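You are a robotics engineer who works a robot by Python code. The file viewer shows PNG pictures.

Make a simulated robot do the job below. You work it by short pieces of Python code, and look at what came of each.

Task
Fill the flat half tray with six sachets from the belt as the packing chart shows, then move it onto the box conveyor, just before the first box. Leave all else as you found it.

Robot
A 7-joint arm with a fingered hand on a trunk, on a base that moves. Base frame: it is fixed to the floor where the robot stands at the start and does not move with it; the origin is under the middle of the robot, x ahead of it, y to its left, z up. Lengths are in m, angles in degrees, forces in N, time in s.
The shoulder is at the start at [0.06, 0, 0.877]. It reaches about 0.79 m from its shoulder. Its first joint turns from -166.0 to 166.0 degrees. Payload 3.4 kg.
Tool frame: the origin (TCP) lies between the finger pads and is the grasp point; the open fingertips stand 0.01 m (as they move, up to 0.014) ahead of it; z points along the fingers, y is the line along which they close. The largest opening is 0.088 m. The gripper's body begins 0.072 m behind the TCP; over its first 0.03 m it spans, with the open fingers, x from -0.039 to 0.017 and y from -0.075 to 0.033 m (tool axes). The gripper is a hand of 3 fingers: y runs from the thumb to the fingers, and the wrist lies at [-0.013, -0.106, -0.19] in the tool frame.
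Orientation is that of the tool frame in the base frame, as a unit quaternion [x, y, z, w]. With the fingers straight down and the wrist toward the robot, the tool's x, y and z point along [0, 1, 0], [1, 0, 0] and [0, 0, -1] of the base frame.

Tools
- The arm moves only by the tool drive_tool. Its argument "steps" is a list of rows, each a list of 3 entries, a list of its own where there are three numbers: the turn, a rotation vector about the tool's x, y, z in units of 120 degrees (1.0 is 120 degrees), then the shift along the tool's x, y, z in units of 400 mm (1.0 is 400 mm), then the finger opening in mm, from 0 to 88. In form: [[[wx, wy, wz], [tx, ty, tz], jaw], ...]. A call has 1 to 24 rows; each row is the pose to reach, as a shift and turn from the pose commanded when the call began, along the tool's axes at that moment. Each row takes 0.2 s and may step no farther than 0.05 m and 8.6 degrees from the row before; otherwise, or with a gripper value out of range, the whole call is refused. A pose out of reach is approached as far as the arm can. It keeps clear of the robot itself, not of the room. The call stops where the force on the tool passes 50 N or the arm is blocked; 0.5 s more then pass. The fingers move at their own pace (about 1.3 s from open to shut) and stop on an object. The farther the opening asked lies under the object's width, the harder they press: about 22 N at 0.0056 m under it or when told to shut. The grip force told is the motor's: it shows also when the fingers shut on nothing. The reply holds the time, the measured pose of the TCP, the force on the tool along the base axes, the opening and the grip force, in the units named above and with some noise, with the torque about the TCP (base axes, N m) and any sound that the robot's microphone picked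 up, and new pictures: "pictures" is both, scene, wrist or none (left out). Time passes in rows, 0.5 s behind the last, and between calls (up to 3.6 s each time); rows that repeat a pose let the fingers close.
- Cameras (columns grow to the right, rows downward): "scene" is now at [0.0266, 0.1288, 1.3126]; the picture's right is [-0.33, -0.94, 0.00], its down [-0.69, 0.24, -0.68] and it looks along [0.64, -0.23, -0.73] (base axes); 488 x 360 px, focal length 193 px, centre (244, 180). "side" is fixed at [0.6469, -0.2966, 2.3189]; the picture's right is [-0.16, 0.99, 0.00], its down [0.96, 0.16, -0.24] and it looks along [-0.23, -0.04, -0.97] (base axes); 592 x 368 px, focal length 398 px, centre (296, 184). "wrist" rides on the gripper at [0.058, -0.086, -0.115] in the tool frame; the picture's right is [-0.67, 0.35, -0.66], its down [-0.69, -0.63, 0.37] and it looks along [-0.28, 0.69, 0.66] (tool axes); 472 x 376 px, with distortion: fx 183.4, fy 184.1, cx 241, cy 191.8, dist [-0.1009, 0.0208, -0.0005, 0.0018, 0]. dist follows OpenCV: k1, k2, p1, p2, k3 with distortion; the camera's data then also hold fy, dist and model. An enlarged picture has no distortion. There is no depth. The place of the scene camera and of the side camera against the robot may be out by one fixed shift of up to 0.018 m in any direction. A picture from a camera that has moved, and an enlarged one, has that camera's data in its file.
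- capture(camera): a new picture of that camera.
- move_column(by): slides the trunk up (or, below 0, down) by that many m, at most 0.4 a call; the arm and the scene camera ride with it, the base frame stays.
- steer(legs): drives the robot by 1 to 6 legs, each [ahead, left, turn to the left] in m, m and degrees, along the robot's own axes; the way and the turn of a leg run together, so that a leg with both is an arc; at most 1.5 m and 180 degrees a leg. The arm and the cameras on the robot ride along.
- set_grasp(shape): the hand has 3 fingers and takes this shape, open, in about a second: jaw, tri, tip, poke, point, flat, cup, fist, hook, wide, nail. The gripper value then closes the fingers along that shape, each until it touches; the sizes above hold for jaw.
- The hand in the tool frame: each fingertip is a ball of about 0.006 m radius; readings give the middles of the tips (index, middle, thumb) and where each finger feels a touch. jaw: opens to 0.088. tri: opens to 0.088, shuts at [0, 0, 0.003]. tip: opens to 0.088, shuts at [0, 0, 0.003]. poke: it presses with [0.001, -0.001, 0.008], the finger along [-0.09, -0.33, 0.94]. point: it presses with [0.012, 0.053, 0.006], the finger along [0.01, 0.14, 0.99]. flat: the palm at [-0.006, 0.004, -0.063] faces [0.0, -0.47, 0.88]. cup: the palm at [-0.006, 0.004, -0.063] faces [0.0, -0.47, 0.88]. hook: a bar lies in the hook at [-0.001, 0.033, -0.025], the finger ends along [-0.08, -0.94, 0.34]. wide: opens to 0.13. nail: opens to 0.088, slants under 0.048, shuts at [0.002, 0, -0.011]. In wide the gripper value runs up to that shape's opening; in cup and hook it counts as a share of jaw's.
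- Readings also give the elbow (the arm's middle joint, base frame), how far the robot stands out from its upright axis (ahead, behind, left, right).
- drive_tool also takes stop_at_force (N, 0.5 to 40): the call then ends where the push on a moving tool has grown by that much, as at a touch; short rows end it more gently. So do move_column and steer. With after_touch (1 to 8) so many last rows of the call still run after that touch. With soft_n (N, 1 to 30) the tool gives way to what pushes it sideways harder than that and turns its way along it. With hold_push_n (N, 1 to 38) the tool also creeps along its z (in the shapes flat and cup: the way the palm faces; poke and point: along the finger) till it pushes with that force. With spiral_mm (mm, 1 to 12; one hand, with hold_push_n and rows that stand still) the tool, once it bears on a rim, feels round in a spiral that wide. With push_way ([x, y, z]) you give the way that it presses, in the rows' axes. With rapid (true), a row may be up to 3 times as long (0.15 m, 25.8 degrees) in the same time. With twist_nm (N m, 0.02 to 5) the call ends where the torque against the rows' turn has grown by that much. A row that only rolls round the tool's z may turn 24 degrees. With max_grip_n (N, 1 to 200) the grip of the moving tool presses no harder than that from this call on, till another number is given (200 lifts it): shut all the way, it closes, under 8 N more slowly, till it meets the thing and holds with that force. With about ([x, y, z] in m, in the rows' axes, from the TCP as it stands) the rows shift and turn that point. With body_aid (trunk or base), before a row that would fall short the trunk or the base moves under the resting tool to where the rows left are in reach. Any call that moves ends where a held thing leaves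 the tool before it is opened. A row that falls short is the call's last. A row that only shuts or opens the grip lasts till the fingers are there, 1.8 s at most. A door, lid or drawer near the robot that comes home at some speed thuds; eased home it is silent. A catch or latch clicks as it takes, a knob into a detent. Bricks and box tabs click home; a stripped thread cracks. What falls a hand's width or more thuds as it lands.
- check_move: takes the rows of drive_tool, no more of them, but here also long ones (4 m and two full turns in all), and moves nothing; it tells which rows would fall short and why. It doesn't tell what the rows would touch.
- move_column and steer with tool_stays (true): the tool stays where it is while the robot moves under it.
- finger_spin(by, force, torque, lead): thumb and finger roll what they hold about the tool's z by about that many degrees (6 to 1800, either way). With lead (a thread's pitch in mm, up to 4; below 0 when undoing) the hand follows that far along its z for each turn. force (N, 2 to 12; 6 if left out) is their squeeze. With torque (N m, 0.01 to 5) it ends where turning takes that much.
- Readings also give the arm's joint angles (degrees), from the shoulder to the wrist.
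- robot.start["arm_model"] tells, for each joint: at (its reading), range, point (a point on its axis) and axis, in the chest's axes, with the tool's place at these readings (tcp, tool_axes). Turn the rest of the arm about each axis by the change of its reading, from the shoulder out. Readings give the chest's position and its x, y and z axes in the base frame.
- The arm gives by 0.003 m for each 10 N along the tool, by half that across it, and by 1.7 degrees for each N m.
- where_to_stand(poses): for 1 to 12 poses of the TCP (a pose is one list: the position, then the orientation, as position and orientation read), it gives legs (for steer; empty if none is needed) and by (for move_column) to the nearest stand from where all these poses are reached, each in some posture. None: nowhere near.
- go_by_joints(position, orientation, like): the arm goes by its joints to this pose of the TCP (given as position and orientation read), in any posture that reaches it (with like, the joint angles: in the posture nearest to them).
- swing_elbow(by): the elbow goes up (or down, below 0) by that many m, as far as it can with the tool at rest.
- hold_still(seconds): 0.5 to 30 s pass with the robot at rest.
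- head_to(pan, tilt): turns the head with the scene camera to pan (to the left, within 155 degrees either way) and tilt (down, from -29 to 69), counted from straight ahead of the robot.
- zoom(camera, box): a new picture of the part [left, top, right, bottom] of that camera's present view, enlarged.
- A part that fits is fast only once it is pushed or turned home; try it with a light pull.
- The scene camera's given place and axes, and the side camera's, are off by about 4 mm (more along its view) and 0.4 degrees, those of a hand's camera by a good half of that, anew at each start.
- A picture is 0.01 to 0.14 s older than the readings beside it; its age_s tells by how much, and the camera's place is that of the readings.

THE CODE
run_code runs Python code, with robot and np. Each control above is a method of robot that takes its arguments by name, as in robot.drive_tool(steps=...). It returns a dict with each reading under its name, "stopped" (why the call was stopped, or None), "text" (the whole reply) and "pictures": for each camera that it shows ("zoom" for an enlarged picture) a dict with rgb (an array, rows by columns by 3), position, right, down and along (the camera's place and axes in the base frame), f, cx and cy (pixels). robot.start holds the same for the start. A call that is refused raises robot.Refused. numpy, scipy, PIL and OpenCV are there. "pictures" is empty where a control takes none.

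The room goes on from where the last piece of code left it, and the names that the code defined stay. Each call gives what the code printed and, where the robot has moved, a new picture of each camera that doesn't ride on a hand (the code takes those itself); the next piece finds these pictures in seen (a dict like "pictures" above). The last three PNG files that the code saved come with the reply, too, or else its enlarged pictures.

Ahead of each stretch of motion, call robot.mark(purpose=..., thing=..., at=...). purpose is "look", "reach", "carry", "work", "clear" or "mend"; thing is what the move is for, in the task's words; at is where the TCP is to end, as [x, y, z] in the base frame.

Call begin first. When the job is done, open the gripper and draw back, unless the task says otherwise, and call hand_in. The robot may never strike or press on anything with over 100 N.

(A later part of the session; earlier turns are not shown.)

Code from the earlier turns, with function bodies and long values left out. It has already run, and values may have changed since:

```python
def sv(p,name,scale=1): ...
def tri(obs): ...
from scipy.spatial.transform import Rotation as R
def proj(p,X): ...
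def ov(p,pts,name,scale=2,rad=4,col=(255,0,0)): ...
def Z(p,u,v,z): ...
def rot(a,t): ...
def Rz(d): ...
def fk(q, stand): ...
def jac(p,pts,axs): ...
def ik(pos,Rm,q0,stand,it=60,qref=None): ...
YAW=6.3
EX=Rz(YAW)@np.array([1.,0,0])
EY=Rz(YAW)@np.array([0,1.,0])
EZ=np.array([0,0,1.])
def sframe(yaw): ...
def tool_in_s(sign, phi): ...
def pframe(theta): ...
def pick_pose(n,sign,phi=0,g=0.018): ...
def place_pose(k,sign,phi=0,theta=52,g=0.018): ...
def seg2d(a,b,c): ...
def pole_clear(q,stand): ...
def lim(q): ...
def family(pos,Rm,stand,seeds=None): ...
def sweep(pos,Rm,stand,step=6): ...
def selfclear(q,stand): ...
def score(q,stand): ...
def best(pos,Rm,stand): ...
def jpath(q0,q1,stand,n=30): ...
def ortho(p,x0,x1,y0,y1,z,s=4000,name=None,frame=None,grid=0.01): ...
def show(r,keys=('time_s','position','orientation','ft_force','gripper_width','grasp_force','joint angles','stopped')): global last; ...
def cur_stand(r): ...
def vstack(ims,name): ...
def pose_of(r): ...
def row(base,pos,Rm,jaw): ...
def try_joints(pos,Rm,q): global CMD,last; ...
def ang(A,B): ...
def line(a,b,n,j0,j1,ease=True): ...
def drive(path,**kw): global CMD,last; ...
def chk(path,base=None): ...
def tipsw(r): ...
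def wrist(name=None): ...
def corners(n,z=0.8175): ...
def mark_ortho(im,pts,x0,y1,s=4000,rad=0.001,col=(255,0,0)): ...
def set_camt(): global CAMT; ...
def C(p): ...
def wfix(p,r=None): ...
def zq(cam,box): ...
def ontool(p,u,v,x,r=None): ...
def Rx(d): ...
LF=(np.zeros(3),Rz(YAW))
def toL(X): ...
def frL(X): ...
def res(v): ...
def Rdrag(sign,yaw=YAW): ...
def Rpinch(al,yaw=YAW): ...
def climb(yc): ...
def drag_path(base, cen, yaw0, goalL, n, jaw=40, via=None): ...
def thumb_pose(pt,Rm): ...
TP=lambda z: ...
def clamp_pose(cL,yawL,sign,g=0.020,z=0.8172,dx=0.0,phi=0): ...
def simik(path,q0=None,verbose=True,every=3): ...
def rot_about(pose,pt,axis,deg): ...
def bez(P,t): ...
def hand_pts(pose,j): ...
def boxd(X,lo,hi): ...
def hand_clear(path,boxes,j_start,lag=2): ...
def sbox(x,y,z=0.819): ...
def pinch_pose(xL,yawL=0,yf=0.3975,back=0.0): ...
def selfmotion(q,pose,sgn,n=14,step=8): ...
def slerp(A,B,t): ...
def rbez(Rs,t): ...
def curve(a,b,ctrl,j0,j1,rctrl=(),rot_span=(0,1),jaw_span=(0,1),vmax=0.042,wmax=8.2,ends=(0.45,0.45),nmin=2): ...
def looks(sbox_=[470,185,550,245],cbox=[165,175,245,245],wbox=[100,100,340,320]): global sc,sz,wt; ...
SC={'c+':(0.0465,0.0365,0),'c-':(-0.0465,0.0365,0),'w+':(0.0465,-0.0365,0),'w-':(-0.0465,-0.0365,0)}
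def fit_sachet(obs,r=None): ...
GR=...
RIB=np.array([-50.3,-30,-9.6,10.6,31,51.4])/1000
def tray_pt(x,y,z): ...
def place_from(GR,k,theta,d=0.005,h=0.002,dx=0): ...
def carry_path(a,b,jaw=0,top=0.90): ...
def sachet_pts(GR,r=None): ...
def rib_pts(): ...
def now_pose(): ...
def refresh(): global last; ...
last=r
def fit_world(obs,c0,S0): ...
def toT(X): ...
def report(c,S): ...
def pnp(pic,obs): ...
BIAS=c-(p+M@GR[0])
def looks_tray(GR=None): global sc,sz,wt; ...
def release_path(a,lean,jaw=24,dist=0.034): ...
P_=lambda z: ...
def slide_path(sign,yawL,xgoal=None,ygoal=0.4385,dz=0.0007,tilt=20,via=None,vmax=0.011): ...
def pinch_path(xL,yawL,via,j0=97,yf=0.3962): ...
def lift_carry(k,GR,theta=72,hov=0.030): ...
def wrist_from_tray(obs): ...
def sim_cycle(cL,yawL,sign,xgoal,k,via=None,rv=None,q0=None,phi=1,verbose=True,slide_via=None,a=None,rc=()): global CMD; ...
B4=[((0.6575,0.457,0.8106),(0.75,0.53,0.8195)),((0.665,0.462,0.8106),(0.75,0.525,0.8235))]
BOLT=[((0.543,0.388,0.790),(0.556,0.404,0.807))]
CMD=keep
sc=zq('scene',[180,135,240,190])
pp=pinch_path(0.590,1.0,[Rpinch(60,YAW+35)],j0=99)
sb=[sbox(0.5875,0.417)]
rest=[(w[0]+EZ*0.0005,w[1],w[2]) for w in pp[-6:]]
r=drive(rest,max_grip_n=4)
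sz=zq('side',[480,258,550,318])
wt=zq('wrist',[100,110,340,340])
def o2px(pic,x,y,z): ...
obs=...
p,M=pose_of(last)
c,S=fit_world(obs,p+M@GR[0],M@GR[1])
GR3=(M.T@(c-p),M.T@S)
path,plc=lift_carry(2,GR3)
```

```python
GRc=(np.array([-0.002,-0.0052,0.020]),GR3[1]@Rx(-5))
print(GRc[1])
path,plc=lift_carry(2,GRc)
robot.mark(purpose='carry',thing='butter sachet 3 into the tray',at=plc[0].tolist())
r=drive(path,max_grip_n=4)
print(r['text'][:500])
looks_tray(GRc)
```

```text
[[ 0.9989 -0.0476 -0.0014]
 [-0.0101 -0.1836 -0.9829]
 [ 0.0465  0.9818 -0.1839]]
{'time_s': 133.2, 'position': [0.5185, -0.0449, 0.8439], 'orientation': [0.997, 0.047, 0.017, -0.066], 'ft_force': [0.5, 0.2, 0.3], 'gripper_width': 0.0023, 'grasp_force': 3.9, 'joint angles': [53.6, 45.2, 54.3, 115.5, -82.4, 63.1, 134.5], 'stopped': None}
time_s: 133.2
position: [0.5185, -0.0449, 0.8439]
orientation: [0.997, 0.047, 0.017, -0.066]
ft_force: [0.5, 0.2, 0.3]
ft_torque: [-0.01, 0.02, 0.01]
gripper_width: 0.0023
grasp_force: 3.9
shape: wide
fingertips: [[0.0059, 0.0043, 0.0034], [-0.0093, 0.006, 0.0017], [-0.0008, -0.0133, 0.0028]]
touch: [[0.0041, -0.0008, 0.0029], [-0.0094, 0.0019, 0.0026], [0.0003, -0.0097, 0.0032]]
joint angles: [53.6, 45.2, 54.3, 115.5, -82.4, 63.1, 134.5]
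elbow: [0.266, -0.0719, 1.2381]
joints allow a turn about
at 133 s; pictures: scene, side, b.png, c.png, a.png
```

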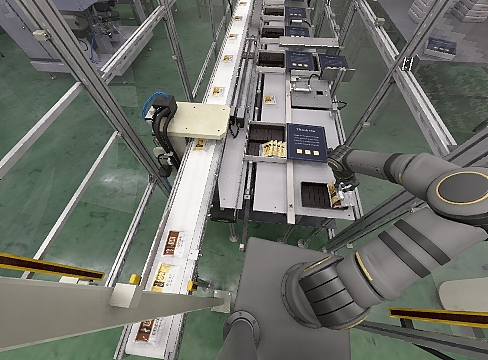

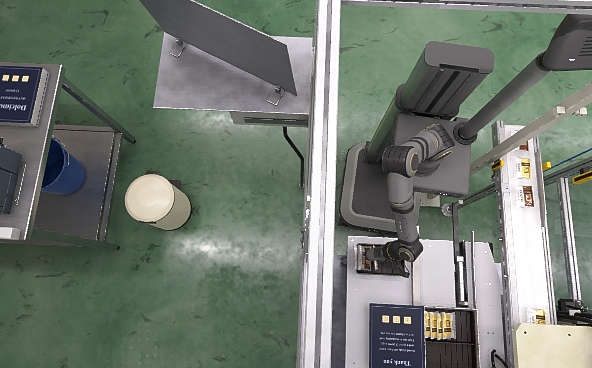

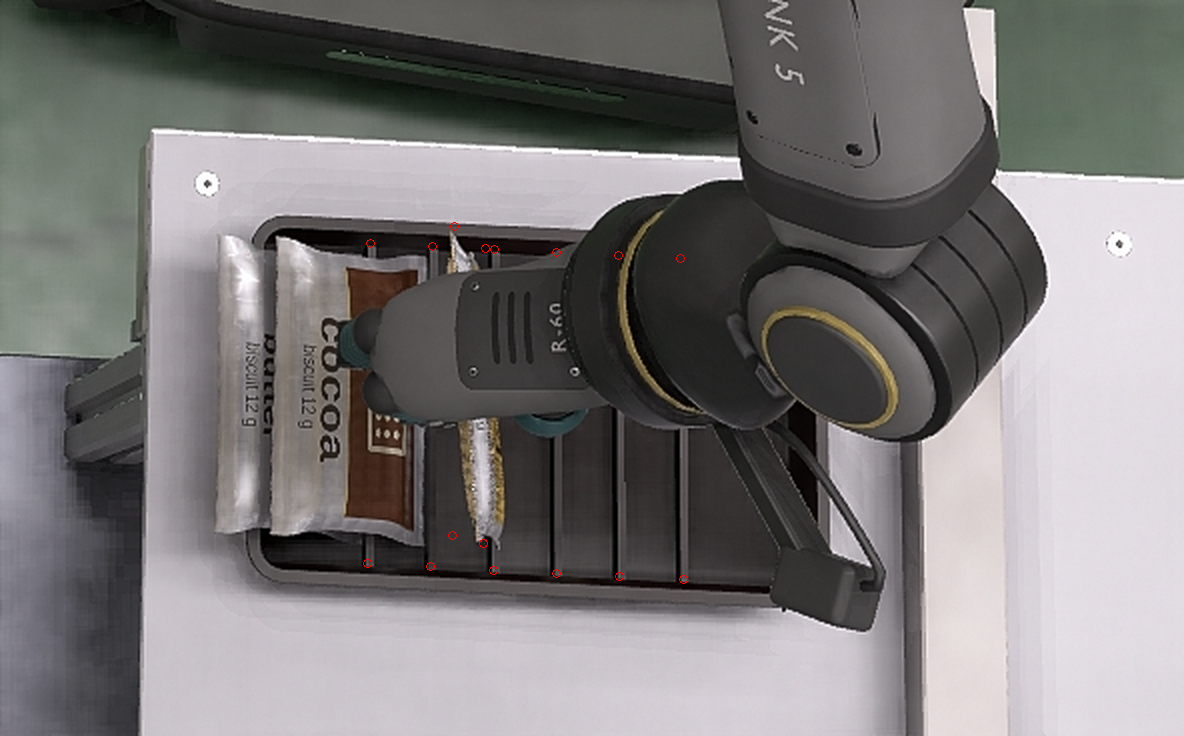

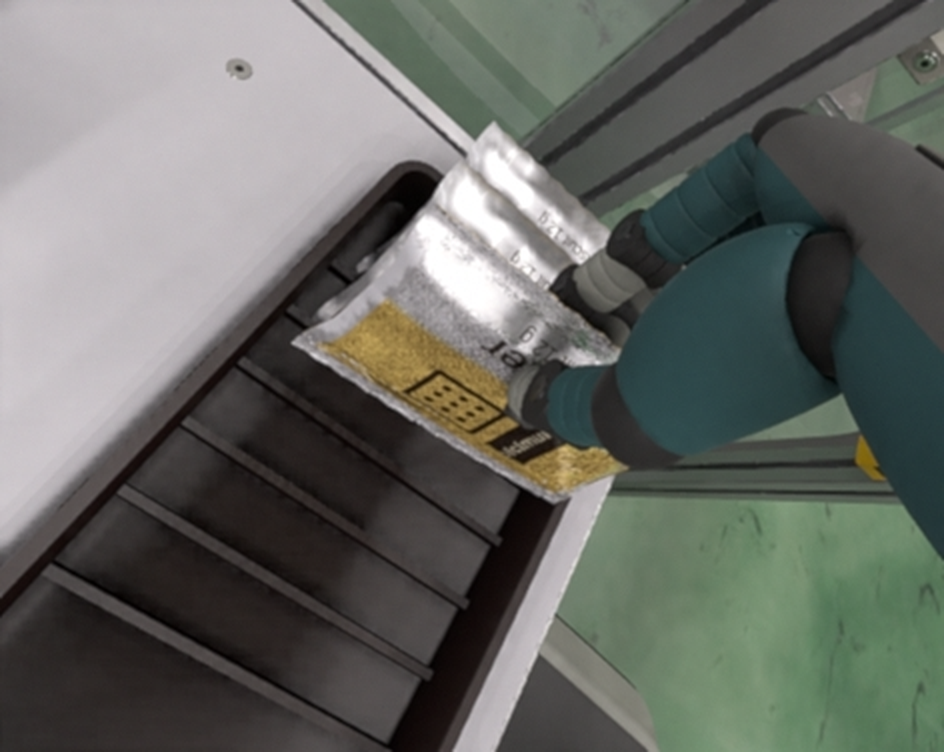

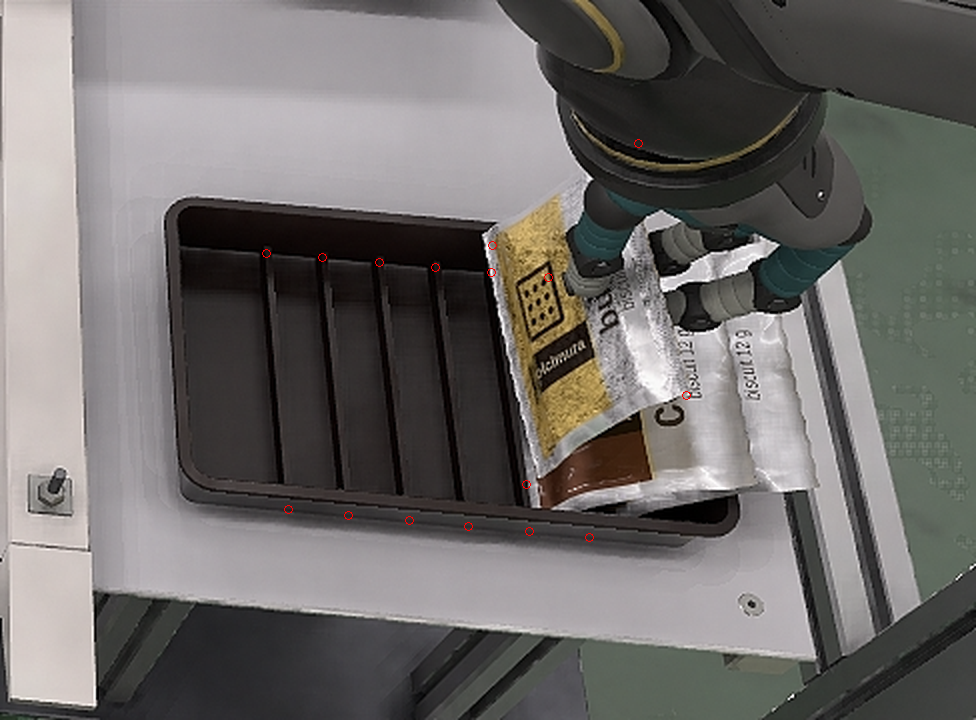

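```python
ro=[(tray_pt(0.0515,RIB[k],0.7587),u,v) for k,(u,v) in {5:(48,567),4:(122,487),3:(184,418),2:(241,358),1:(289,307)}.items()]+[(tray_pt(-0.0515,RIB[k],0.7587),u,v) for k,(u,v) in {2:(501,540),3:(468,603),4:(432,674)}.items()]
wq=wrist_from_tray(ro)
obs=[('c+',sc,484,234),('c-',sc,536,479),('w-',sc,684,395),('w-',sz,449,230),('w+',sz,477,541),('c+',sz,499,548),('c+',wq,291,343),('c-',wq,555,503)]
p,M=pose_of(last); c,S=fit_world(obs,p+BIAS+M@GRc[0],M@GRc[1]); report(c,S)
GR2=(M.T@(c-BIAS-p),M.T@S); print(GR2); off=np.array(last['position'])-CMD[0]; print('off',off); refresh()
```

```text
shift mm [-3.1  4.4 -1.4] rot [-0.02 -0.02  0.04] [-0.4  0.1 -0.2 -0.   0.8  0.  -0.2  0.4  0.2 -0.4 -0.4  0.3  0.2 -0.1 -0.  -0.2]
res [-0.8  1.  -0.3  0.6  1.8 -0.8  1.3 -0.2  0.1 -1.   0.1  0.2 -0.2 -1.2 -1.  -0.2]
c+ [ 45.7 -14.2 791.4]
c- [-46.9 -21.4 788.7]
w+ [ 45.2 -34.4 861.6]
w- [-47.4 -41.6 858.9]
tilt 74.0
(array([-0.0009, -0.0074,  0.0185]), array([[ 0.9954, -0.0368, -0.0887],
       [-0.0933, -0.1503, -0.9842],
       [ 0.0229,  0.988 , -0.1531]]))
off [-0.0018 -0.0009  0.0006]
at rest [ 0.5204 -0.0427  0.8421] vs reading [ 1.9  2.2 -1.8] vs cmd [ 0.1  1.3 -1.1]
at 133 s; pictures: none, as the robot has not moved
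```

```python
def lower_path(GR2,k,off,theta=72,d=0.007,dx=0.0):
    plc=place_from(GR2,k,theta,d=d,dx=dx); plc=(plc[0]-BIAS-off,plc[1])
    hz=CMD[0][2]-plc[0][2]
    path=curve(CMD,plc,[plc[0]+EZ*hz*0.8],0,0,vmax=0.008,wmax=3,rot_span=(0,0.4),ends=(0.6,0.3))
    for w in path:
        cs=[toT(w[0]+BIAS+off+w[1]@(GR2[0]+GR2[1]@np.array(SC[k_])))*1000 for k_ in ('c+','c-')]
        print(np.round(cs[0]),np.round(cs[1]))
    return path,plc
path,plc=lower_path(GR2,2,off*[1,1,0]+[0,0,-0.0003])
r=drive(path,max_grip_n=4)
print([ (toT(x+BIAS)*1000).round(1) for x in sachet_pts(GR2)])
looks_tray(GR2)
```

```text
[ 46. -15. 788.] [-47. -20. 786.]
[ 46. -16. 784.] [-47. -18. 783.]
[ 46. -17. 777.] [-47. -17. 777.]
[ 46. -18. 770.] [-47. -18. 770.]
[ 46. -18. 762.] [-47. -18. 762.]
[ 46. -18. 757.] [-47. -18. 757.]
[ 46. -18. 755.] [-47. -18. 755.]
{'time_s': 135.0, 'position': [0.5189, -0.0462, 0.8092], 'orientation': [0.997, 0.006, 0.0, -0.08], 'ft_force': [-0.1, -0.6, -0.9], 'gripper_width': 0.0023, 'grasp_force': 4.3, 'joint angles': [50.3, 52.3, 50.6, 110.6, -83.0, 64.8, 137.2], 'stopped': None}
[array([ 45.8, -17.6, 755.7]), array([-47.2, -17.4, 756.4]), array([ 46.3, -40. , 825.2]), array([-46.7, -39.8, 825.8])]
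at 135 s; pictures: scene, side, b.png, c.png, a.png
```

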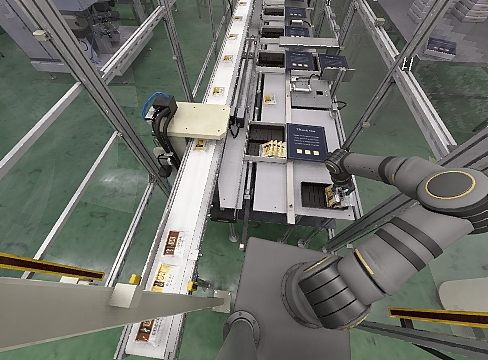

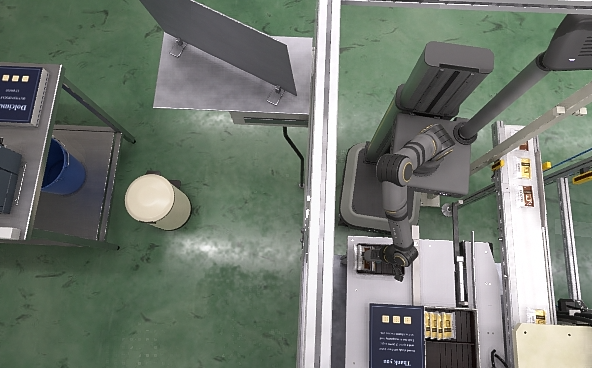

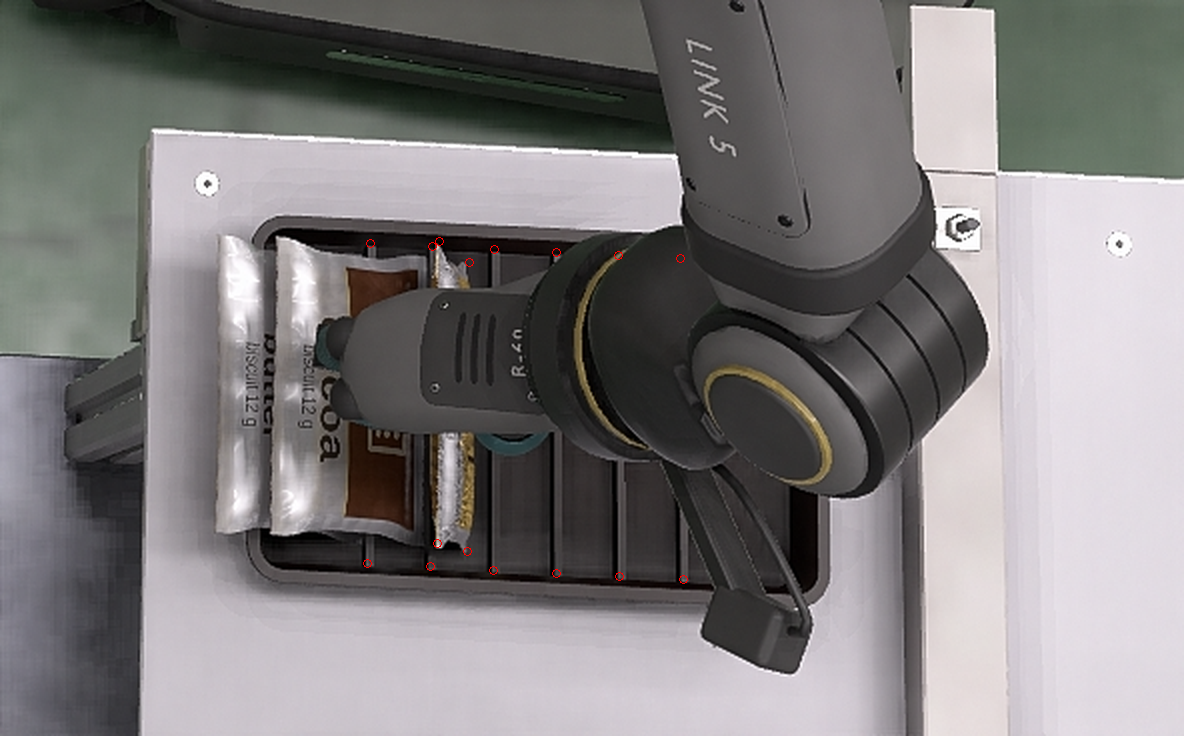

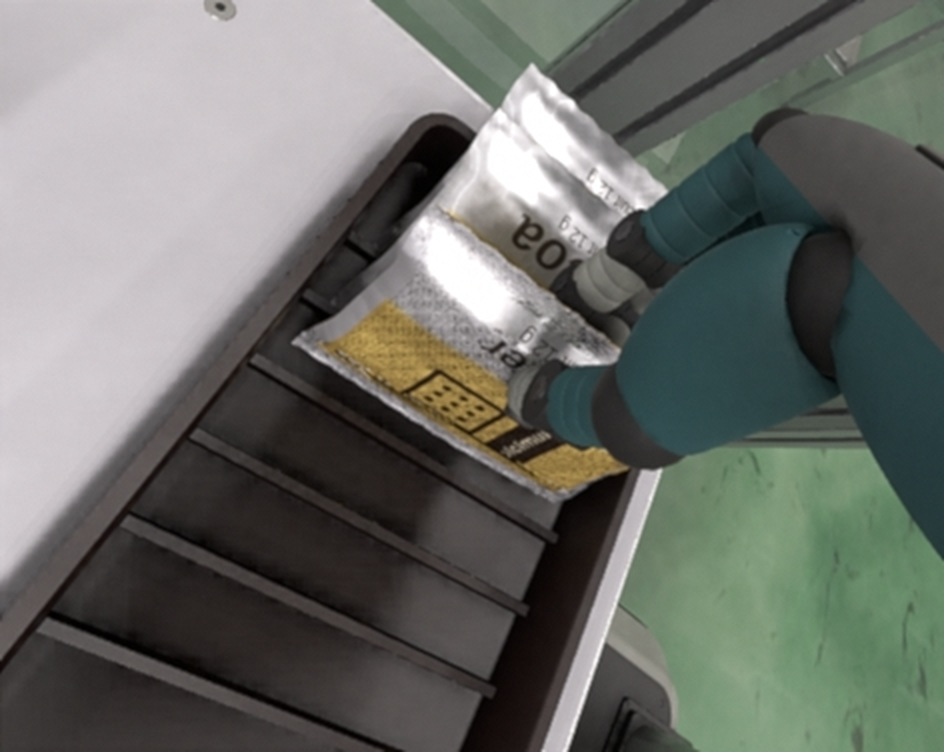

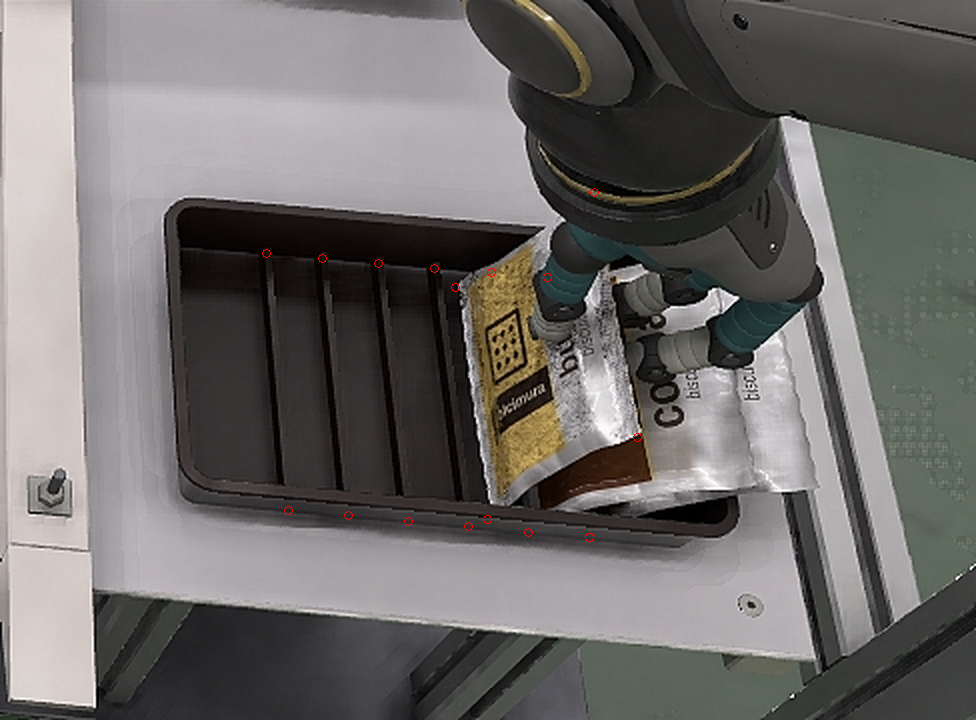

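```python
e1=zq('scene',[95,205,255,360]); sv(e1,'a.png',3)
e2=zq('side',[470,105,592,225]); sv(e2,'b.png',2)
e3=zq('side',[500,150,560,220]); ortho(e3,0.07,0.33,0.39,0.57,0.819,s=5000,frame=LF,grid=0.005,name='c.png')
```

```text
at 135 s; pictures: a.png, b.png, c.png
```

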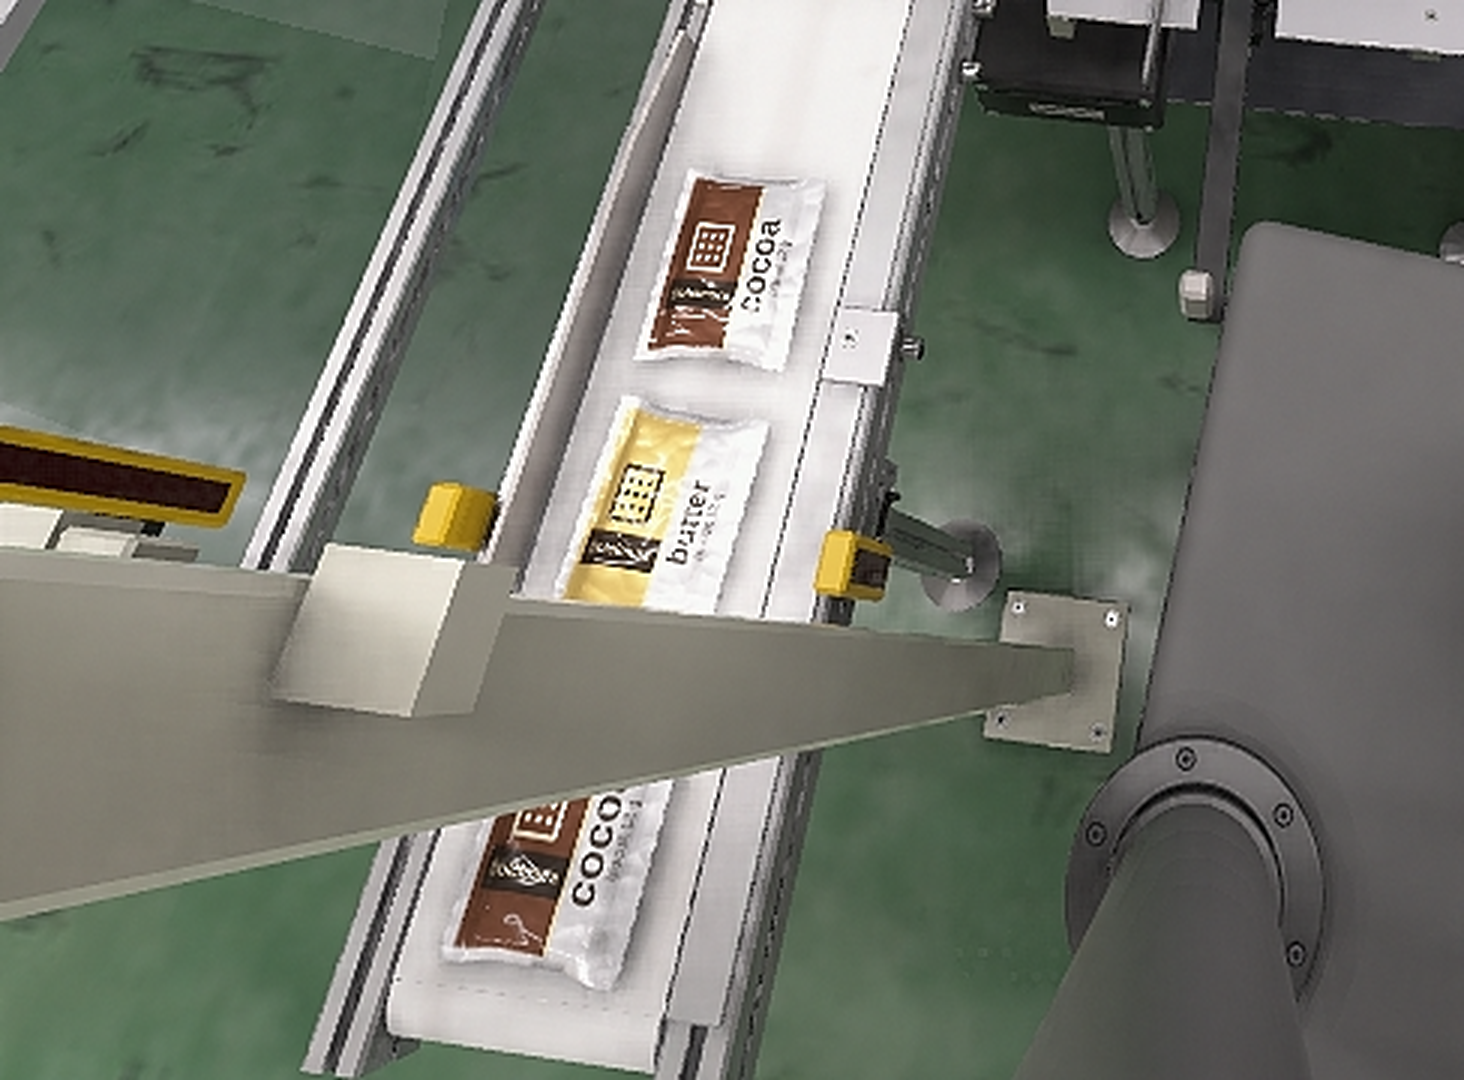

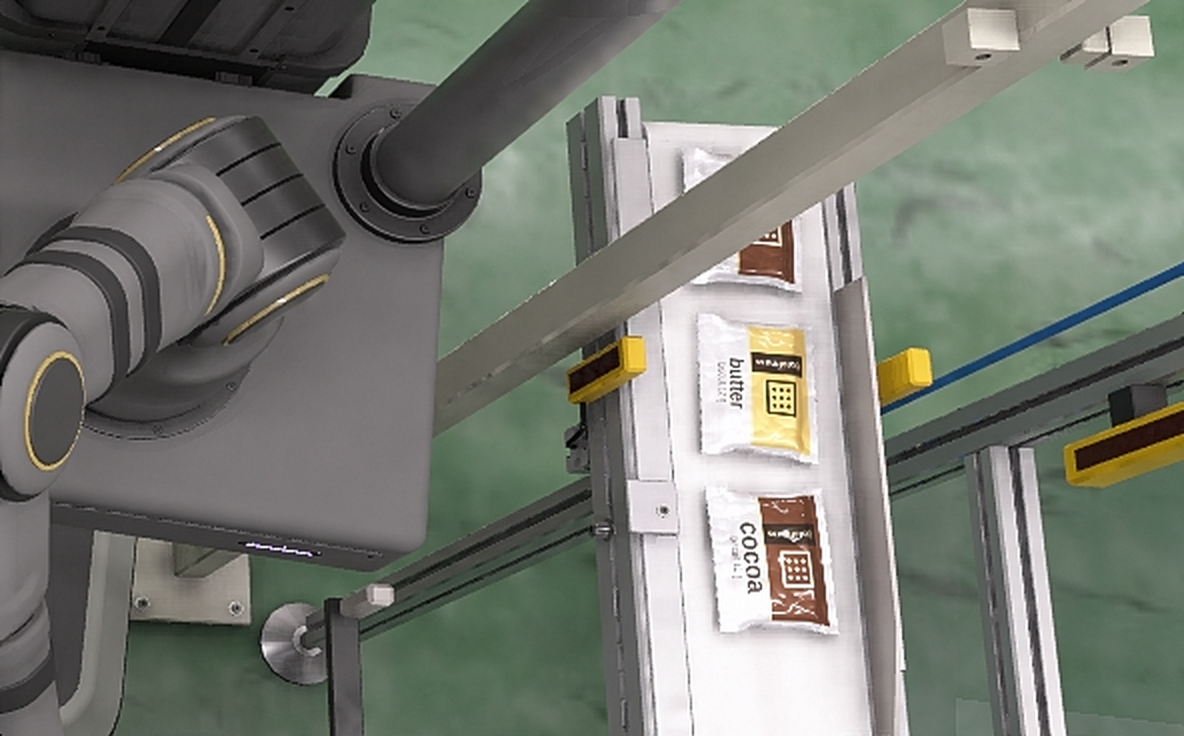

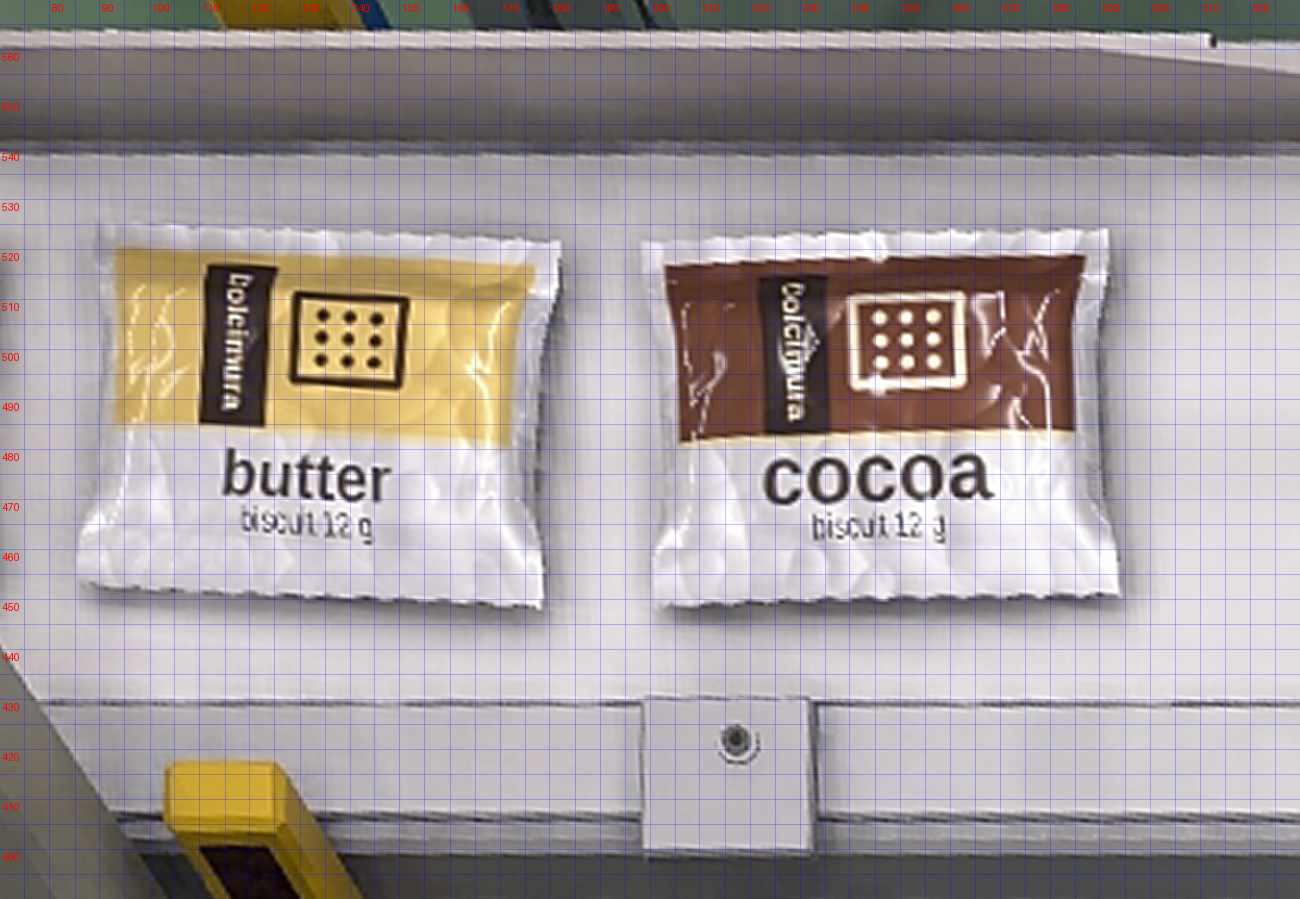

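```python
def tri2(a,b): 
    X=tri([(C(e1),a[0]/3,a[1]/3),(C(e2),b[0]/2,b[1]/2)]); return X
for n,a_,b_ in (('near sensor top',(835,563),(634,355)),('far sensor top',(437,514),(918,367)),('bracket top',(365,630),(990,30))):
    X=tri2(a_,b_); X=X[0] if isinstance(X,tuple) else X; print(n,toL(X).round(3))
rp=release_path((CMD[0]-EZ*0.001,CMD[1]),66,24)
qs=simik(rp,verbose=False); q1=qs[-1]
for xg,via in ((0.35,[(0.32,0.507)]),(0.47,[(0.42,0.507)])):
    for rv in ([Rpinch(60,YAW+35)],[Rpinch(65,YAW+30)]):
        print(xg); o=sim_cycle((0.2457,0.4868),1.7,1,xg,3,rv=rv,q0=q1,slide_via=via,a=rp[-1][:2])
```

```text
near sensor top [0.124 0.397 0.845]
far sensor top [0.125 0.572 0.85 ]
bracket top [0.096 0.355 1.267]
0.35
travel 19 end [ 56. -52. 145.  96. -18.  38. 102.] lim 2 err 0.0000 pole -0.068 self -0.050 dq 11
slide 20 end [ 50. -47. 124. 126. -20.  -2. 109.] lim 2 err 0.0000 pole -0.065 self -0.057 dq 11
pinch 21 end [ 94. -35. 147. 131. 101.  34.  50.] lim 0 err 0.0003 pole 0.012 self -0.047 dq 18
carry 18 end [133. -50. 121. 116.  25.  32.  63.] lim 0 err 0.0000 pole 0.082 self 0.072 dq 15
0.35
travel 19 end [ 56. -52. 145.  96. -18.  38. 102.] lim 2 err 0.0000 pole -0.068 self -0.050 dq 11
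slide 20 end [ 50. -47. 124. 126. -20.  -2. 109.] lim 2 err 0.0000 pole -0.065 self -0.057 dq 11
pinch 22 end [ 94. -35. 147. 131. 101.  34.  50.] lim 0 err 0.0001 pole 0.010 self -0.050 dq 19
carry 18 end [133. -50. 121. 116.  25.  32.  63.] lim 0 err 0.0000 pole 0.082 self 0.072 dq 15
0.47
travel 19 end [ 56. -52. 145.  96. -18.  38. 102.] lim 2 err 0.0000 pole -0.068 self -0.050 dq 11
slide 30 end [ 84. -45. 138. 111. -19.  -5.  88.] lim 1 err 0.0000 pole -0.065 self -0.035 dq 11
pinch 21 end [111. -47. 147. 108.  83.  44.  61.] lim 0 err 0.0179 pole 0.047 self 0.061 dq 11
carry 18 end [130. -53. 117. 116.  32.  33.  57.] lim 0 err 0.0000 pole 0.110 self 0.088 dq 8
0.47
travel 19 end [ 56. -52. 145.  96. -18.  38. 102.] lim 2 err 0.0000 pole -0.068 self -0.050 dq 11
slide 30 end [ 84. -45. 138. 111. -19.  -5.  88.] lim 1 err 0.0000 pole -0.065 self -0.035 dq 11
pinch 22 end [111. -47. 147. 108.  83.  44.  61.] lim 0 err 0.0061 pole 0.044 self 0.059 dq 12
carry 18 end [130. -53. 117. 116.  32.  33.  57.] lim 0 err 0.0000 pole 0.110 self 0.088 dq 8
at 135 s; pictures: none, as the robot has not moved
```

```python
st_=cur_stand(last); print(st_)
def listing(pos,Rm,step=2,lab=''):
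    qs=sweep(pos,Rm,st_); qs=[q for q in qs if pole_clear(q,st_)>0.005 and selfclear(q,st_)>0.0]
    qs.sort(key=lambda q:(q[5]>0,q[2]))
    print(lab,len(qs)); prev=None
    for q in qs:
        if prev is not None and np.abs(q-prev).max()<12: continue
        prev=q; pts=fk(q,st_)[2]
        print('  ',q.round(0),'pole %.3f self %.3f lim %.0f'%(pole_clear(q,st_),selfclear(q,st_),lim(q).min()),'elb',pts[3].round(2))
    return qs
C2L=(0.2457,0.4868); B1L=(0.1335,0.4872); C1L=(0.019,0.488)
qa=listing(*clamp_pose(C2L,1.7,1,phi=1),lab='C2 T-')
qb=listing(*clamp_pose(C2L,1.7,-1,phi=1),lab='C2 T+')
qc=listing(*clamp_pose(B1L,-2.6,-1,phi=1),lab='B1 T+')
qd=listing(*clamp_pose(C1L,-2,-1,phi=6),lab='C1 T+')
for q in o['travel']: print(q.round(0))
```

```text
(0.0684, 0.0736, -0.0, 1.0684)
C2 T- 33
   [-80.  48.  20.  96. 112. -58. -51.] pole 0.012 self 0.068 lim 51 elb [0.15 0.29 1.22]
   [-67.  53.  37.  96. 100. -67. -48.] pole 0.027 self 0.088 lim 48 elb [0.2  0.29 1.2 ]
   [-57.  62.  52.  96.  88. -78. -47.] pole 0.026 self 0.100 lim 37 elb [0.24 0.29 1.17]
   [-49.  75.  66.  96.  75. -91. -49.] pole 0.027 self 0.100 lim 24 elb [0.27 0.28 1.12]
   [ -44.   89.   78.   96.   60. -102.  -54.] pole 0.028 self 0.100 lim 13 elb [0.29 0.28 1.07]
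   [ -43.  103.   89.   96.   45. -112.  -62.] pole 0.029 self 0.100 lim 3 elb [0.29 0.27 1.01]
   [-84.  47.  15.  96. -65.  56. 128.] pole 0.006 self 0.063 lim 44 elb [0.14 0.28 1.22]
   [-71.  51.  32.  96. -77.  65. 132.] pole 0.025 self 0.082 lim 40 elb [0.18 0.29 1.21]
   [-59.  59.  48.  96. -89.  75. 133.] pole 0.026 self 0.100 lim 39 elb [0.23 0.29 1.18]
   [ -51.   71.   63.   96. -102.   87.  132.] pole 0.027 self 0.100 lim 28 elb [0.26 0.29 1.14]
   [ -45.   85.   75.   96. -115.   99.  128.] pole 0.027 self 0.100 lim 16 elb [0.29 0.28 1.08]
   [ -43.   99.   86.   96. -131.  109.  121.] pole 0.029 self 0.100 lim 6 elb [0.29 0.27 1.03]
C2 T+ 39
   [ -94.   69.  -41.   66. -110.  -90.   39.] pole 0.009 self 0.053 lim 25 elb [0.13 0.33 1.14]
   [ -85.   64.  -24.   66. -125.  -82.   43.] pole 0.035 self 0.069 lim 33 elb [0.17 0.32 1.16]
   [ -74.   62.   -6.   66. -140.  -76.   48.] pole 0.066 self 0.086 lim 24 elb [0.2  0.31 1.16]
   [ -64.   62.   12.   66. -155.  -72.   55.] pole 0.100 self 0.100 lim 9 elb [0.23 0.3  1.16]
   [ -94.   69.  -41.   66.   70.   90. -141.] pole 0.010 self 0.053 lim 25 elb [0.14 0.33 1.14]
   [ -84.   64.  -23.   66.   55.   82. -137.] pole 0.036 self 0.070 lim 33 elb [0.17 0.32 1.16]
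   [ -74.   61.   -5.   66.   40.   76. -132.] pole 0.067 self 0.087 lim 39 elb [0.2  0.31 1.16]
   [ -64.   62.   13.   66.   24.   72. -125.] pole 0.101 self 0.100 lim 43 elb [0.23 0.3  1.16]
   [ -54.   65.   30.   66.    8.   70. -117.] pole 0.118 self 0.100 lim 45 elb [0.26 0.28 1.15]
   [ -46.   71.   46.   66.   -9.   70. -108.] pole 0.118 self 0.100 lim 45 elb [0.29 0.27 1.13]
   [ -40.   79.   61.   66.  -27.   73. -100.] pole 0.118 self 0.100 lim 39 elb [0.31 0.26 1.1 ]
   [-36.  89.  76.  66. -45.  78. -92.] pole 0.118 self 0.100 lim 29 elb [0.32 0.25 1.06]
   [-35. 100.  92.  66. -62.  85. -87.] pole 0.118 self 0.100 lim 18 elb [0.32 0.25 1.02]
   [-37. 111. 107.  66. -78.  94. -83.] pole 0.118 self 0.100 lim 7 elb [0.31 0.25 0.99]
B1 T+ 36
   [ -97.   54.  -20.   83. -120.  -69.   48.] pole 0.011 self 0.046 lim 44 elb [0.11 0.3  1.19]
   [ -85.   52.   -3.   83. -133.  -62.   53.] pole 0.036 self 0.065 lim 31 elb [0.15 0.3  1.2 ]
   [ -73.   53.   14.   83. -148.  -56.   61.] pole 0.068 self 0.084 lim 16 elb [0.19 0.29 1.2 ]
   [ -97.   54.  -20.   83.   60.   69. -132.] pole 0.011 self 0.046 lim 40 elb [0.11 0.3  1.19]
   [ -85.   52.   -3.   83.   47.   62. -127.] pole 0.036 self 0.065 lim 45 elb [0.15 0.3  1.2 ]
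   [ -73.   53.   14.   83.   32.   56. -119.] pole 0.068 self 0.084 lim 53 elb [0.19 0.29 1.2 ]
   [ -62.   57.   30.   83.   16.   53. -110.] pole 0.087 self 0.100 lim 61 elb [0.22 0.29 1.19]
   [ -53.   63.   44.   83.   -1.   52. -100.] pole 0.087 self 0.100 lim 55 elb [0.26 0.28 1.17]
   [-46.  71.  57.  83. -19.  54. -89.] pole 0.087 self 0.100 lim 47 elb [0.28 0.27 1.14]
   [-42.  77.  65.  83. -31.  56. -82.] pole 0.087 self 0.100 lim 41 elb [0.3  0.27 1.11]
   [-38.  88.  77.  83. -49.  63. -73.] pole 0.087 self 0.100 lim 30 elb [0.31 0.26 1.07]
   [-37. 101.  90.  83. -66.  72. -67.] pole 0.087 self 0.100 lim 17 elb [0.31 0.25 1.02]
   [-38. 114. 103.  83. -81.  83. -63.] pole 0.087 self 0.100 lim 4 elb [0.3  0.25 0.97]
C1 T+ 22
   [ -82.   56.   21.   81. -153.  -51.   77.] pole 0.012 self 0.063 lim 11 elb [0.15 0.31 1.19]
   [ -81.   56.   23.   81.   26.   51. -102.] pole 0.014 self 0.064 lim 62 elb [0.15 0.31 1.19]
   [-72.  61.  37.  81.   8.  49. -92.] pole 0.027 self 0.080 lim 57 elb [0.19 0.31 1.17]
   [-66.  65.  46.  81.  -4.  49. -85.] pole 0.027 self 0.090 lim 53 elb [0.21 0.31 1.16]
   [-62.  70.  55.  81. -16.  50. -78.] pole 0.027 self 0.098 lim 48 elb [0.22 0.31 1.14]
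   [-58.  76.  63.  81. -28.  52. -70.] pole 0.027 self 0.098 lim 42 elb [0.24 0.31 1.12]
   [-55.  83.  71.  81. -41.  55. -64.] pole 0.027 self 0.098 lim 35 elb [0.25 0.3  1.09]
   [-52.  94.  83.  81. -58.  63. -56.] pole 0.027 self 0.098 lim 24 elb [0.26 0.3  1.04]
   [-52. 107.  96.  81. -75.  73. -52.] pole 0.027 self 0.098 lim 11 elb [0.26 0.29 1.  ]
[ 56.  45.  56. 113. -79.  64. 129.]
[ 60.  39.  61. 120. -78.  62. 127.]
[ 63.  32.  69. 128. -76.  59. 126.]
[ 66.  26.  78. 135. -73.  57. 126.]
[ 70.  21.  89. 140. -69.  55. 127.]
[ 72.  19. 100. 144. -66.  56. 129.]
[ 68.  18. 107. 145. -64.  58. 132.]
[ 61.  14. 110. 145. -59.  58. 134.]
[ 52.   8. 110. 143. -53.  55. 133.]
[ 44.  -3. 111. 139. -42.  51. 128.]
[ 43. -13. 115. 135. -32.  48. 122.]
[ 45. -20. 122. 129. -25.  47. 117.]
[ 47. -26. 128. 122. -21.  47. 114.]
[ 49. -32. 133. 115. -19.  47. 110.]
[ 52. -38. 138. 107. -17.  47. 107.]
[ 54. -44. 142. 100. -17.  45. 103.]
[ 55. -48. 144.  97. -18.  42. 101.]
[ 56. -49. 144.  96. -19.  40. 100.]
[ 56. -52. 145.  96. -18.  38. 102.]
at 135 s; pictures: none, as the robot has not moved
```

```python
def clamp2(cL,yawL,sign,g=0.0225,z=0.8183,dx=0.0,phi=4,dyaw=0.0,tilt=-1.2):
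    F=Rz(YAW+yawL); c=frL([cL[0],cL[1],0]); Rm=Rz(YAW+yawL+dyaw)@tool_in_s(sign,phi)@Rx(tilt)
    p=c+F@[dx,g,0]; p[2]=z; return p,Rm
def summ(name,path,q0,show_=False):
    qs=np.array(simik(path,q0=q0,verbose=False)); st_=cur_stand(last)
    err=max(np.linalg.norm(fk(q,st_)[0]-w[0])+np.radians(ang(fk(q,st_)[1],w[1]))*0.2 for q,w in zip(qs,path))
    print(name,len(qs),'end',qs[-1].round(0),'lim %.0f'%min(lim(q).min() for q in qs),'err %.4f'%err,'pole %.3f'%min(pole_clear(q,st_) for q in qs),'self %.3f'%min(selfclear(q,st_) for q in qs),'dq %.0f'%np.abs(np.diff(np.vstack([q0,qs]),axis=0)).max())
    if show_:
        for q,w in zip(qs,path): print('   ',toL(w[0]).round(3),q.round(0),'pole %.3f'%pole_clear(q,st_))
    return qs
def slide2(a,yawL,xgoal,ygoal=0.443,via=(),vmax=0.012,dphi=0.0):
    p0,M0=a; M1=Rz(-yawL)@M0
    path=curve(a,(frL([xgoal,ygoal,p0[2]]),M1),[frL([v[0],v[1],p0[2]]) for v in via],80,80,vmax=vmax,wmax=4,ends=(0.35,0.35),rot_span=(0,0.45))
    return [(w[0]+EZ*(0.0002+0.0026*np.clip((ygoal+0.017-toL(w[0])[1])/0.013,0,1)),w[1],80) for w in path]
def flatten(b,tilt=16,xo=0.002):
    g=b[0]+b[1]@np.array([xo,0,0.0025]); out=[]
    for i,f in enumerate((0.31,0.69,1)):
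        p_,M_=rot_about(b[:2],g,EX,tilt*f); out.append((p_+EZ*0.0008*(i+1)-EY*0.0006*(i+1),M_,80))
    p_=out[-1][0]
    return out+[(p_,M_,99),(p_+EZ*0.009,M_,99),(p_+EZ*0.025,M_,99)]
def pinch_from(a,xL,yawL,via):
    global CMD
    keep=CMD; CMD=a[:2]
    try: return pinch_path(xL,yawL,via)
    finally: CMD=keep
def carry_from(a,k,G):
    global CMD
    keep=CMD; CMD=a[:2]
    try: return lift_carry(k,G)
    finally: CMD=keep
pos,Rm=clamp2(C2L,1.7,1); hov=(np.r_[pos[:2],0.840],Rm); a=rp[-1][:2]
for c2 in ([0.62,0.45,0.95],[0.56,0.50,0.95],[0.66,0.5,0.95]):
    tr=curve(a,hov,[a[0]+[0,0,0.11],np.array(c2),hov[0]+[0.06,0,0.11]],24,99,jaw_span=(0.05,0.5),vmax=0.046,ends=(0.6,0.25))
    qs=summ('travel',tr,q1)
c2=[0.62,0.45,0.95]; tr=curve(a,hov,[a[0]+[0,0,0.11],np.array(c2),hov[0]+[0.06,0,0.11]],24,99,jaw_span=(0.05,0.5),vmax=0.046,ends=(0.6,0.25))
qs=summ('travel',tr,q1,True); qcl=summ('down',[(pos,Rm,80)],qs[-1])[-1]
for xg in (0.33,0.35,0.47):
    sl=slide2((pos,Rm),1.7,xg,via=[(xg-0.02,0.505)]); fl=flatten(sl[-1]); qs=summ('slide',sl+fl,qcl)
    for rv in ([Rpinch(60,YAW+35)],[Rpinch(65,YAW+30)]):
        pp=pinch_from(fl[-1],xg,0,rv); q2=summ(' pinch',pp,qs[-1])
    lc,_=carry_from(pp[-1],3,GRc); summ(' carry',lc,q2[-1])
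```

```text
travel 20 end [-54.  66.  60.  91. -92.  90. 130.] lim 23 err 0.0000 pole 0.042 self 0.112 dq 8
travel 20 end [-55.  66.  60.  91. -92.  89. 130.] lim 22 err 0.0000 pole 0.042 self 0.112 dq 8
travel 20 end [-54.  67.  61.  91. -93.  90. 130.] lim 22 err 0.0000 pole 0.042 self 0.113 dq 8
travel 20 end [-54.  66.  60.  91. -92.  90. 130.] lim 23 err 0.0000 pole 0.042 self 0.112 dq 8
    [ 0.516 -0.107  0.862] [ 56.  44.  57. 112. -78.  66. 128.] pole 0.251
    [ 0.522 -0.077  0.884] [ 55.  41.  61. 114. -76.  67. 126.] pole 0.251
    [ 0.529 -0.037  0.9  ] [ 51.  39.  65. 115. -75.  68. 126.] pole 0.251
    [0.533 0.006 0.911] [ 47.  38.  67. 116. -74.  70. 126.] pole 0.251
    [0.535 0.049 0.919] [ 42.  38.  69. 116. -74.  73. 127.] pole 0.251
    [0.535 0.093 0.925] [ 35.  39.  70. 115. -73.  75. 128.] pole 0.251
    [0.531 0.136 0.93 ] [ 28.  40.  71. 113. -74.  77. 129.] pole 0.251
    [0.524 0.18  0.933] [ 21.  41.  71. 111. -74.  80. 130.] pole 0.251
    [0.514 0.223 0.935] [ 13.  43.  70. 109. -75.  82. 130.] pole 0.251
    [0.501 0.264 0.936] [  6.  45.  70. 107. -76.  84. 131.] pole 0.251
    [0.484 0.305 0.935] [ -2.  47.  69. 104. -77.  86. 131.] pole 0.226
    [0.463 0.344 0.933] [-10.  49.  68. 102. -78.  88. 131.] pole 0.199
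    [0.438 0.38  0.93 ] [-17.  51.  68.  99. -79.  90. 131.] pole 0.172
    [0.41  0.413 0.924] [-24.  53.  67.  97. -81.  91. 130.] pole 0.146
    [0.378 0.443 0.916] [-31.  55.  66.  94. -83.  92. 130.] pole 0.121
    [0.344 0.468 0.906] [-38.  58.  65.  93. -84.  92. 130.] pole 0.097
    [0.308 0.489 0.891] [-44.  60.  64.  91. -87.  92. 130.] pole 0.075
    [0.272 0.503 0.87 ] [-50.  63.  62.  91. -89.  92. 130.] pole 0.057
    [0.251 0.508 0.849] [-53.  66.  61.  91. -91.  90. 130.] pole 0.046
    [0.245 0.509 0.84 ] [-54.  66.  60.  91. -92.  90. 130.] pole 0.042
down 1 end [-55.  69.  58.  90. -94.  88. 132.] lim 27 err 0.0000 pole 0.042 self 0.101 dq 2
slide 18 end [ -26.   54.   63.  121. -106.   71.  147.] lim 22 err 0.0000 pole 0.043 self 0.100 dq 7
 pinch 21 end [-21.  34.  35. 134. -40.  -3. 172.] lim 0 err 0.0112 pole 0.058 self 0.085 dq 15
 pinch 21 end [-21.  34.  35. 134. -40.  -3. 172.] lim 0 err 0.0116 pole 0.057 self 0.085 dq 14
 carry 19 end [ 43.  38.  45. 116. -75.  57. 136.] lim 0 err 0.0000 pole 0.164 self 0.088 dq 12
slide 19 end [ -24.   54.   62.  119. -107.   69.  145.] lim 25 err 0.0000 pole 0.044 self 0.100 dq 7
 pinch 21 end [-15.  37.  39. 131. -45.   0. 172.] lim 0 err 0.0086 pole 0.078 self 0.085 dq 15
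 pinch 21 end [-15.  37.  39. 131. -45.   0. 172.] lim 0 err 0.0102 pole 0.076 self 0.085 dq 15
 carry 18 end [ 43.  38.  45. 116. -75.  57. 136.] lim 0 err 0.0000 pole 0.182 self 0.088 dq 11
slide 29 end [ -16.   57.   57.  106. -108.   58.  128.] lim 27 err 0.0000 pole 0.044 self 0.100 dq 7
 pinch 21 end [ 13.  71.  65. 108. -71.  34. 167.] lim 5 err 0.0000 pole 0.193 self 0.085 dq 6
 pinch 21 end [ 14.  72.  66. 108. -72.  35. 167.] lim 5 err 0.0000 pole 0.192 self 0.085 dq 7
 carry 18 end [ 55.  49.  60. 116. -85.  68. 138.] lim 5 err 0.0000 pole 0.251 self 0.088 dq 5
at 135 s; pictures: none, as the robot has not moved
```

```python
for n,a_,b_ in (('curtain low end a',(245,472),(1076,487)),('curtain low end b',(224,527),(1064,447))):
    X=tri2(a_,b_); X=X[0] if isinstance(X,tuple) else X; print(n,toL(X).round(3))
print('cam at clamp',toL(pos+Rm@np.array([0.058,-0.086,-0.115])).round(3))
GUIDE=[((0.075,0.537,0.80),(0.37,0.55,0.842))]
desc=[(np.r_[pos[:2],z],Rm,101) for z in (0.836,0.829,0.823,0.8195,0.8183)]
B1box=[((0.09,0.45,0.8106),(0.178,0.515,0.8175)),((0.09,0.455,0.8106),(0.170,0.518,0.8215))]
print(hand_clear(tr[-4:]+desc,GUIDE,99),hand_clear(tr[-4:]+desc,B1box,99))
print([ (toL(X)*1000).round(0) for X,_ in hand_pts(desc[-1],101)])
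```

```text
curtain low end a [0.141 0.802 0.645]
curtain low end b [0.112 0.797 0.647]
cam at clamp [0.155 0.572 0.927]
[54 33 18 13 12 12 11 10 10] [96 56 27 16 12  7  4  4  4]
[array([301., 516., 816.]), array([302., 502., 817.]), array([189., 507., 815.]), array([311., 517., 827.]), array([312., 502., 828.]), array([312., 518., 845.]), array([312., 499., 847.]), array([195., 509., 833.])]
at 135 s; pictures: none, as the robot has not moved
```

```python
robot.mark(purpose='clear',thing='butter sachet 3',at=rp[-1][0].tolist())
r=drive(rp)
looks_tray()
robot.mark(purpose='reach',thing='cocoa sachet 4 on the belt',at=pos.tolist())
print(chk(tr))
r=drive(tr)
print('off L',((toL(np.array(r['position']))-toL(CMD[0]))*1000).round(1),'pole',pole_clear(r['joint angles'],cur_stand(r)))
print('tips L',[ (toL(t)*1000).round(1) for t in tipsw(r)])
sz=zq('side',[495,155,565,225]); ov(C(sz),tipsw(r),'b.png')
wt=zq('wrist',[100,110,340,340]); ov(wt,list(tipsw(r))+[np.r_[t[:2],0.816] for t in tipsw(r)],'c.png')
sc=zq('scene',[290,165,365,225]); ov(C(sc),rib_pts(),'a.png')
```

```text
{'time_s': 136.2, 'position': [0.521, -0.0604, 0.8388], 'orientation': [0.997, 0.006, 0.001, -0.08], 'ft_force': [-0.3, 0.4, 0.0], 'gripper_width': 0.0245, 'grasp_force': 0.0, 'joint angles': [53.7, 47.6, 53.0, 110.8, -78.8, 65.0, 132.0], 'stopped': None}
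every row is in reach
fingertips at the last pose, as now bent (base frame): [[0.205, 0.54, 0.835], [0.206, 0.527, 0.837], [0.169, 0.53, 0.836]]
{'time_s': 141.1, 'position': [0.1879, 0.5333, 0.8384], 'orientation': [0.657, 0.753, -0.016, 0.032], 'ft_force': [0.0, -0.7, -0.7], 'gripper_width': 0.0971, 'grasp_force': 0.0, 'joint angles': [-54.3, 66.1, 59.9, 91.5, -92.0, 88.9, 130.9], 'stopped': None}
off L [ 0.3  0.2 -1.6] pole 0.042212301898083004
tips L [array([300.6, 516.2, 838.6]), array([301.1, 501.6, 840.3]), array([189.1, 507.6, 838.7])]
at 141 s; pictures: scene, side, b.png, c.png, a.png
```

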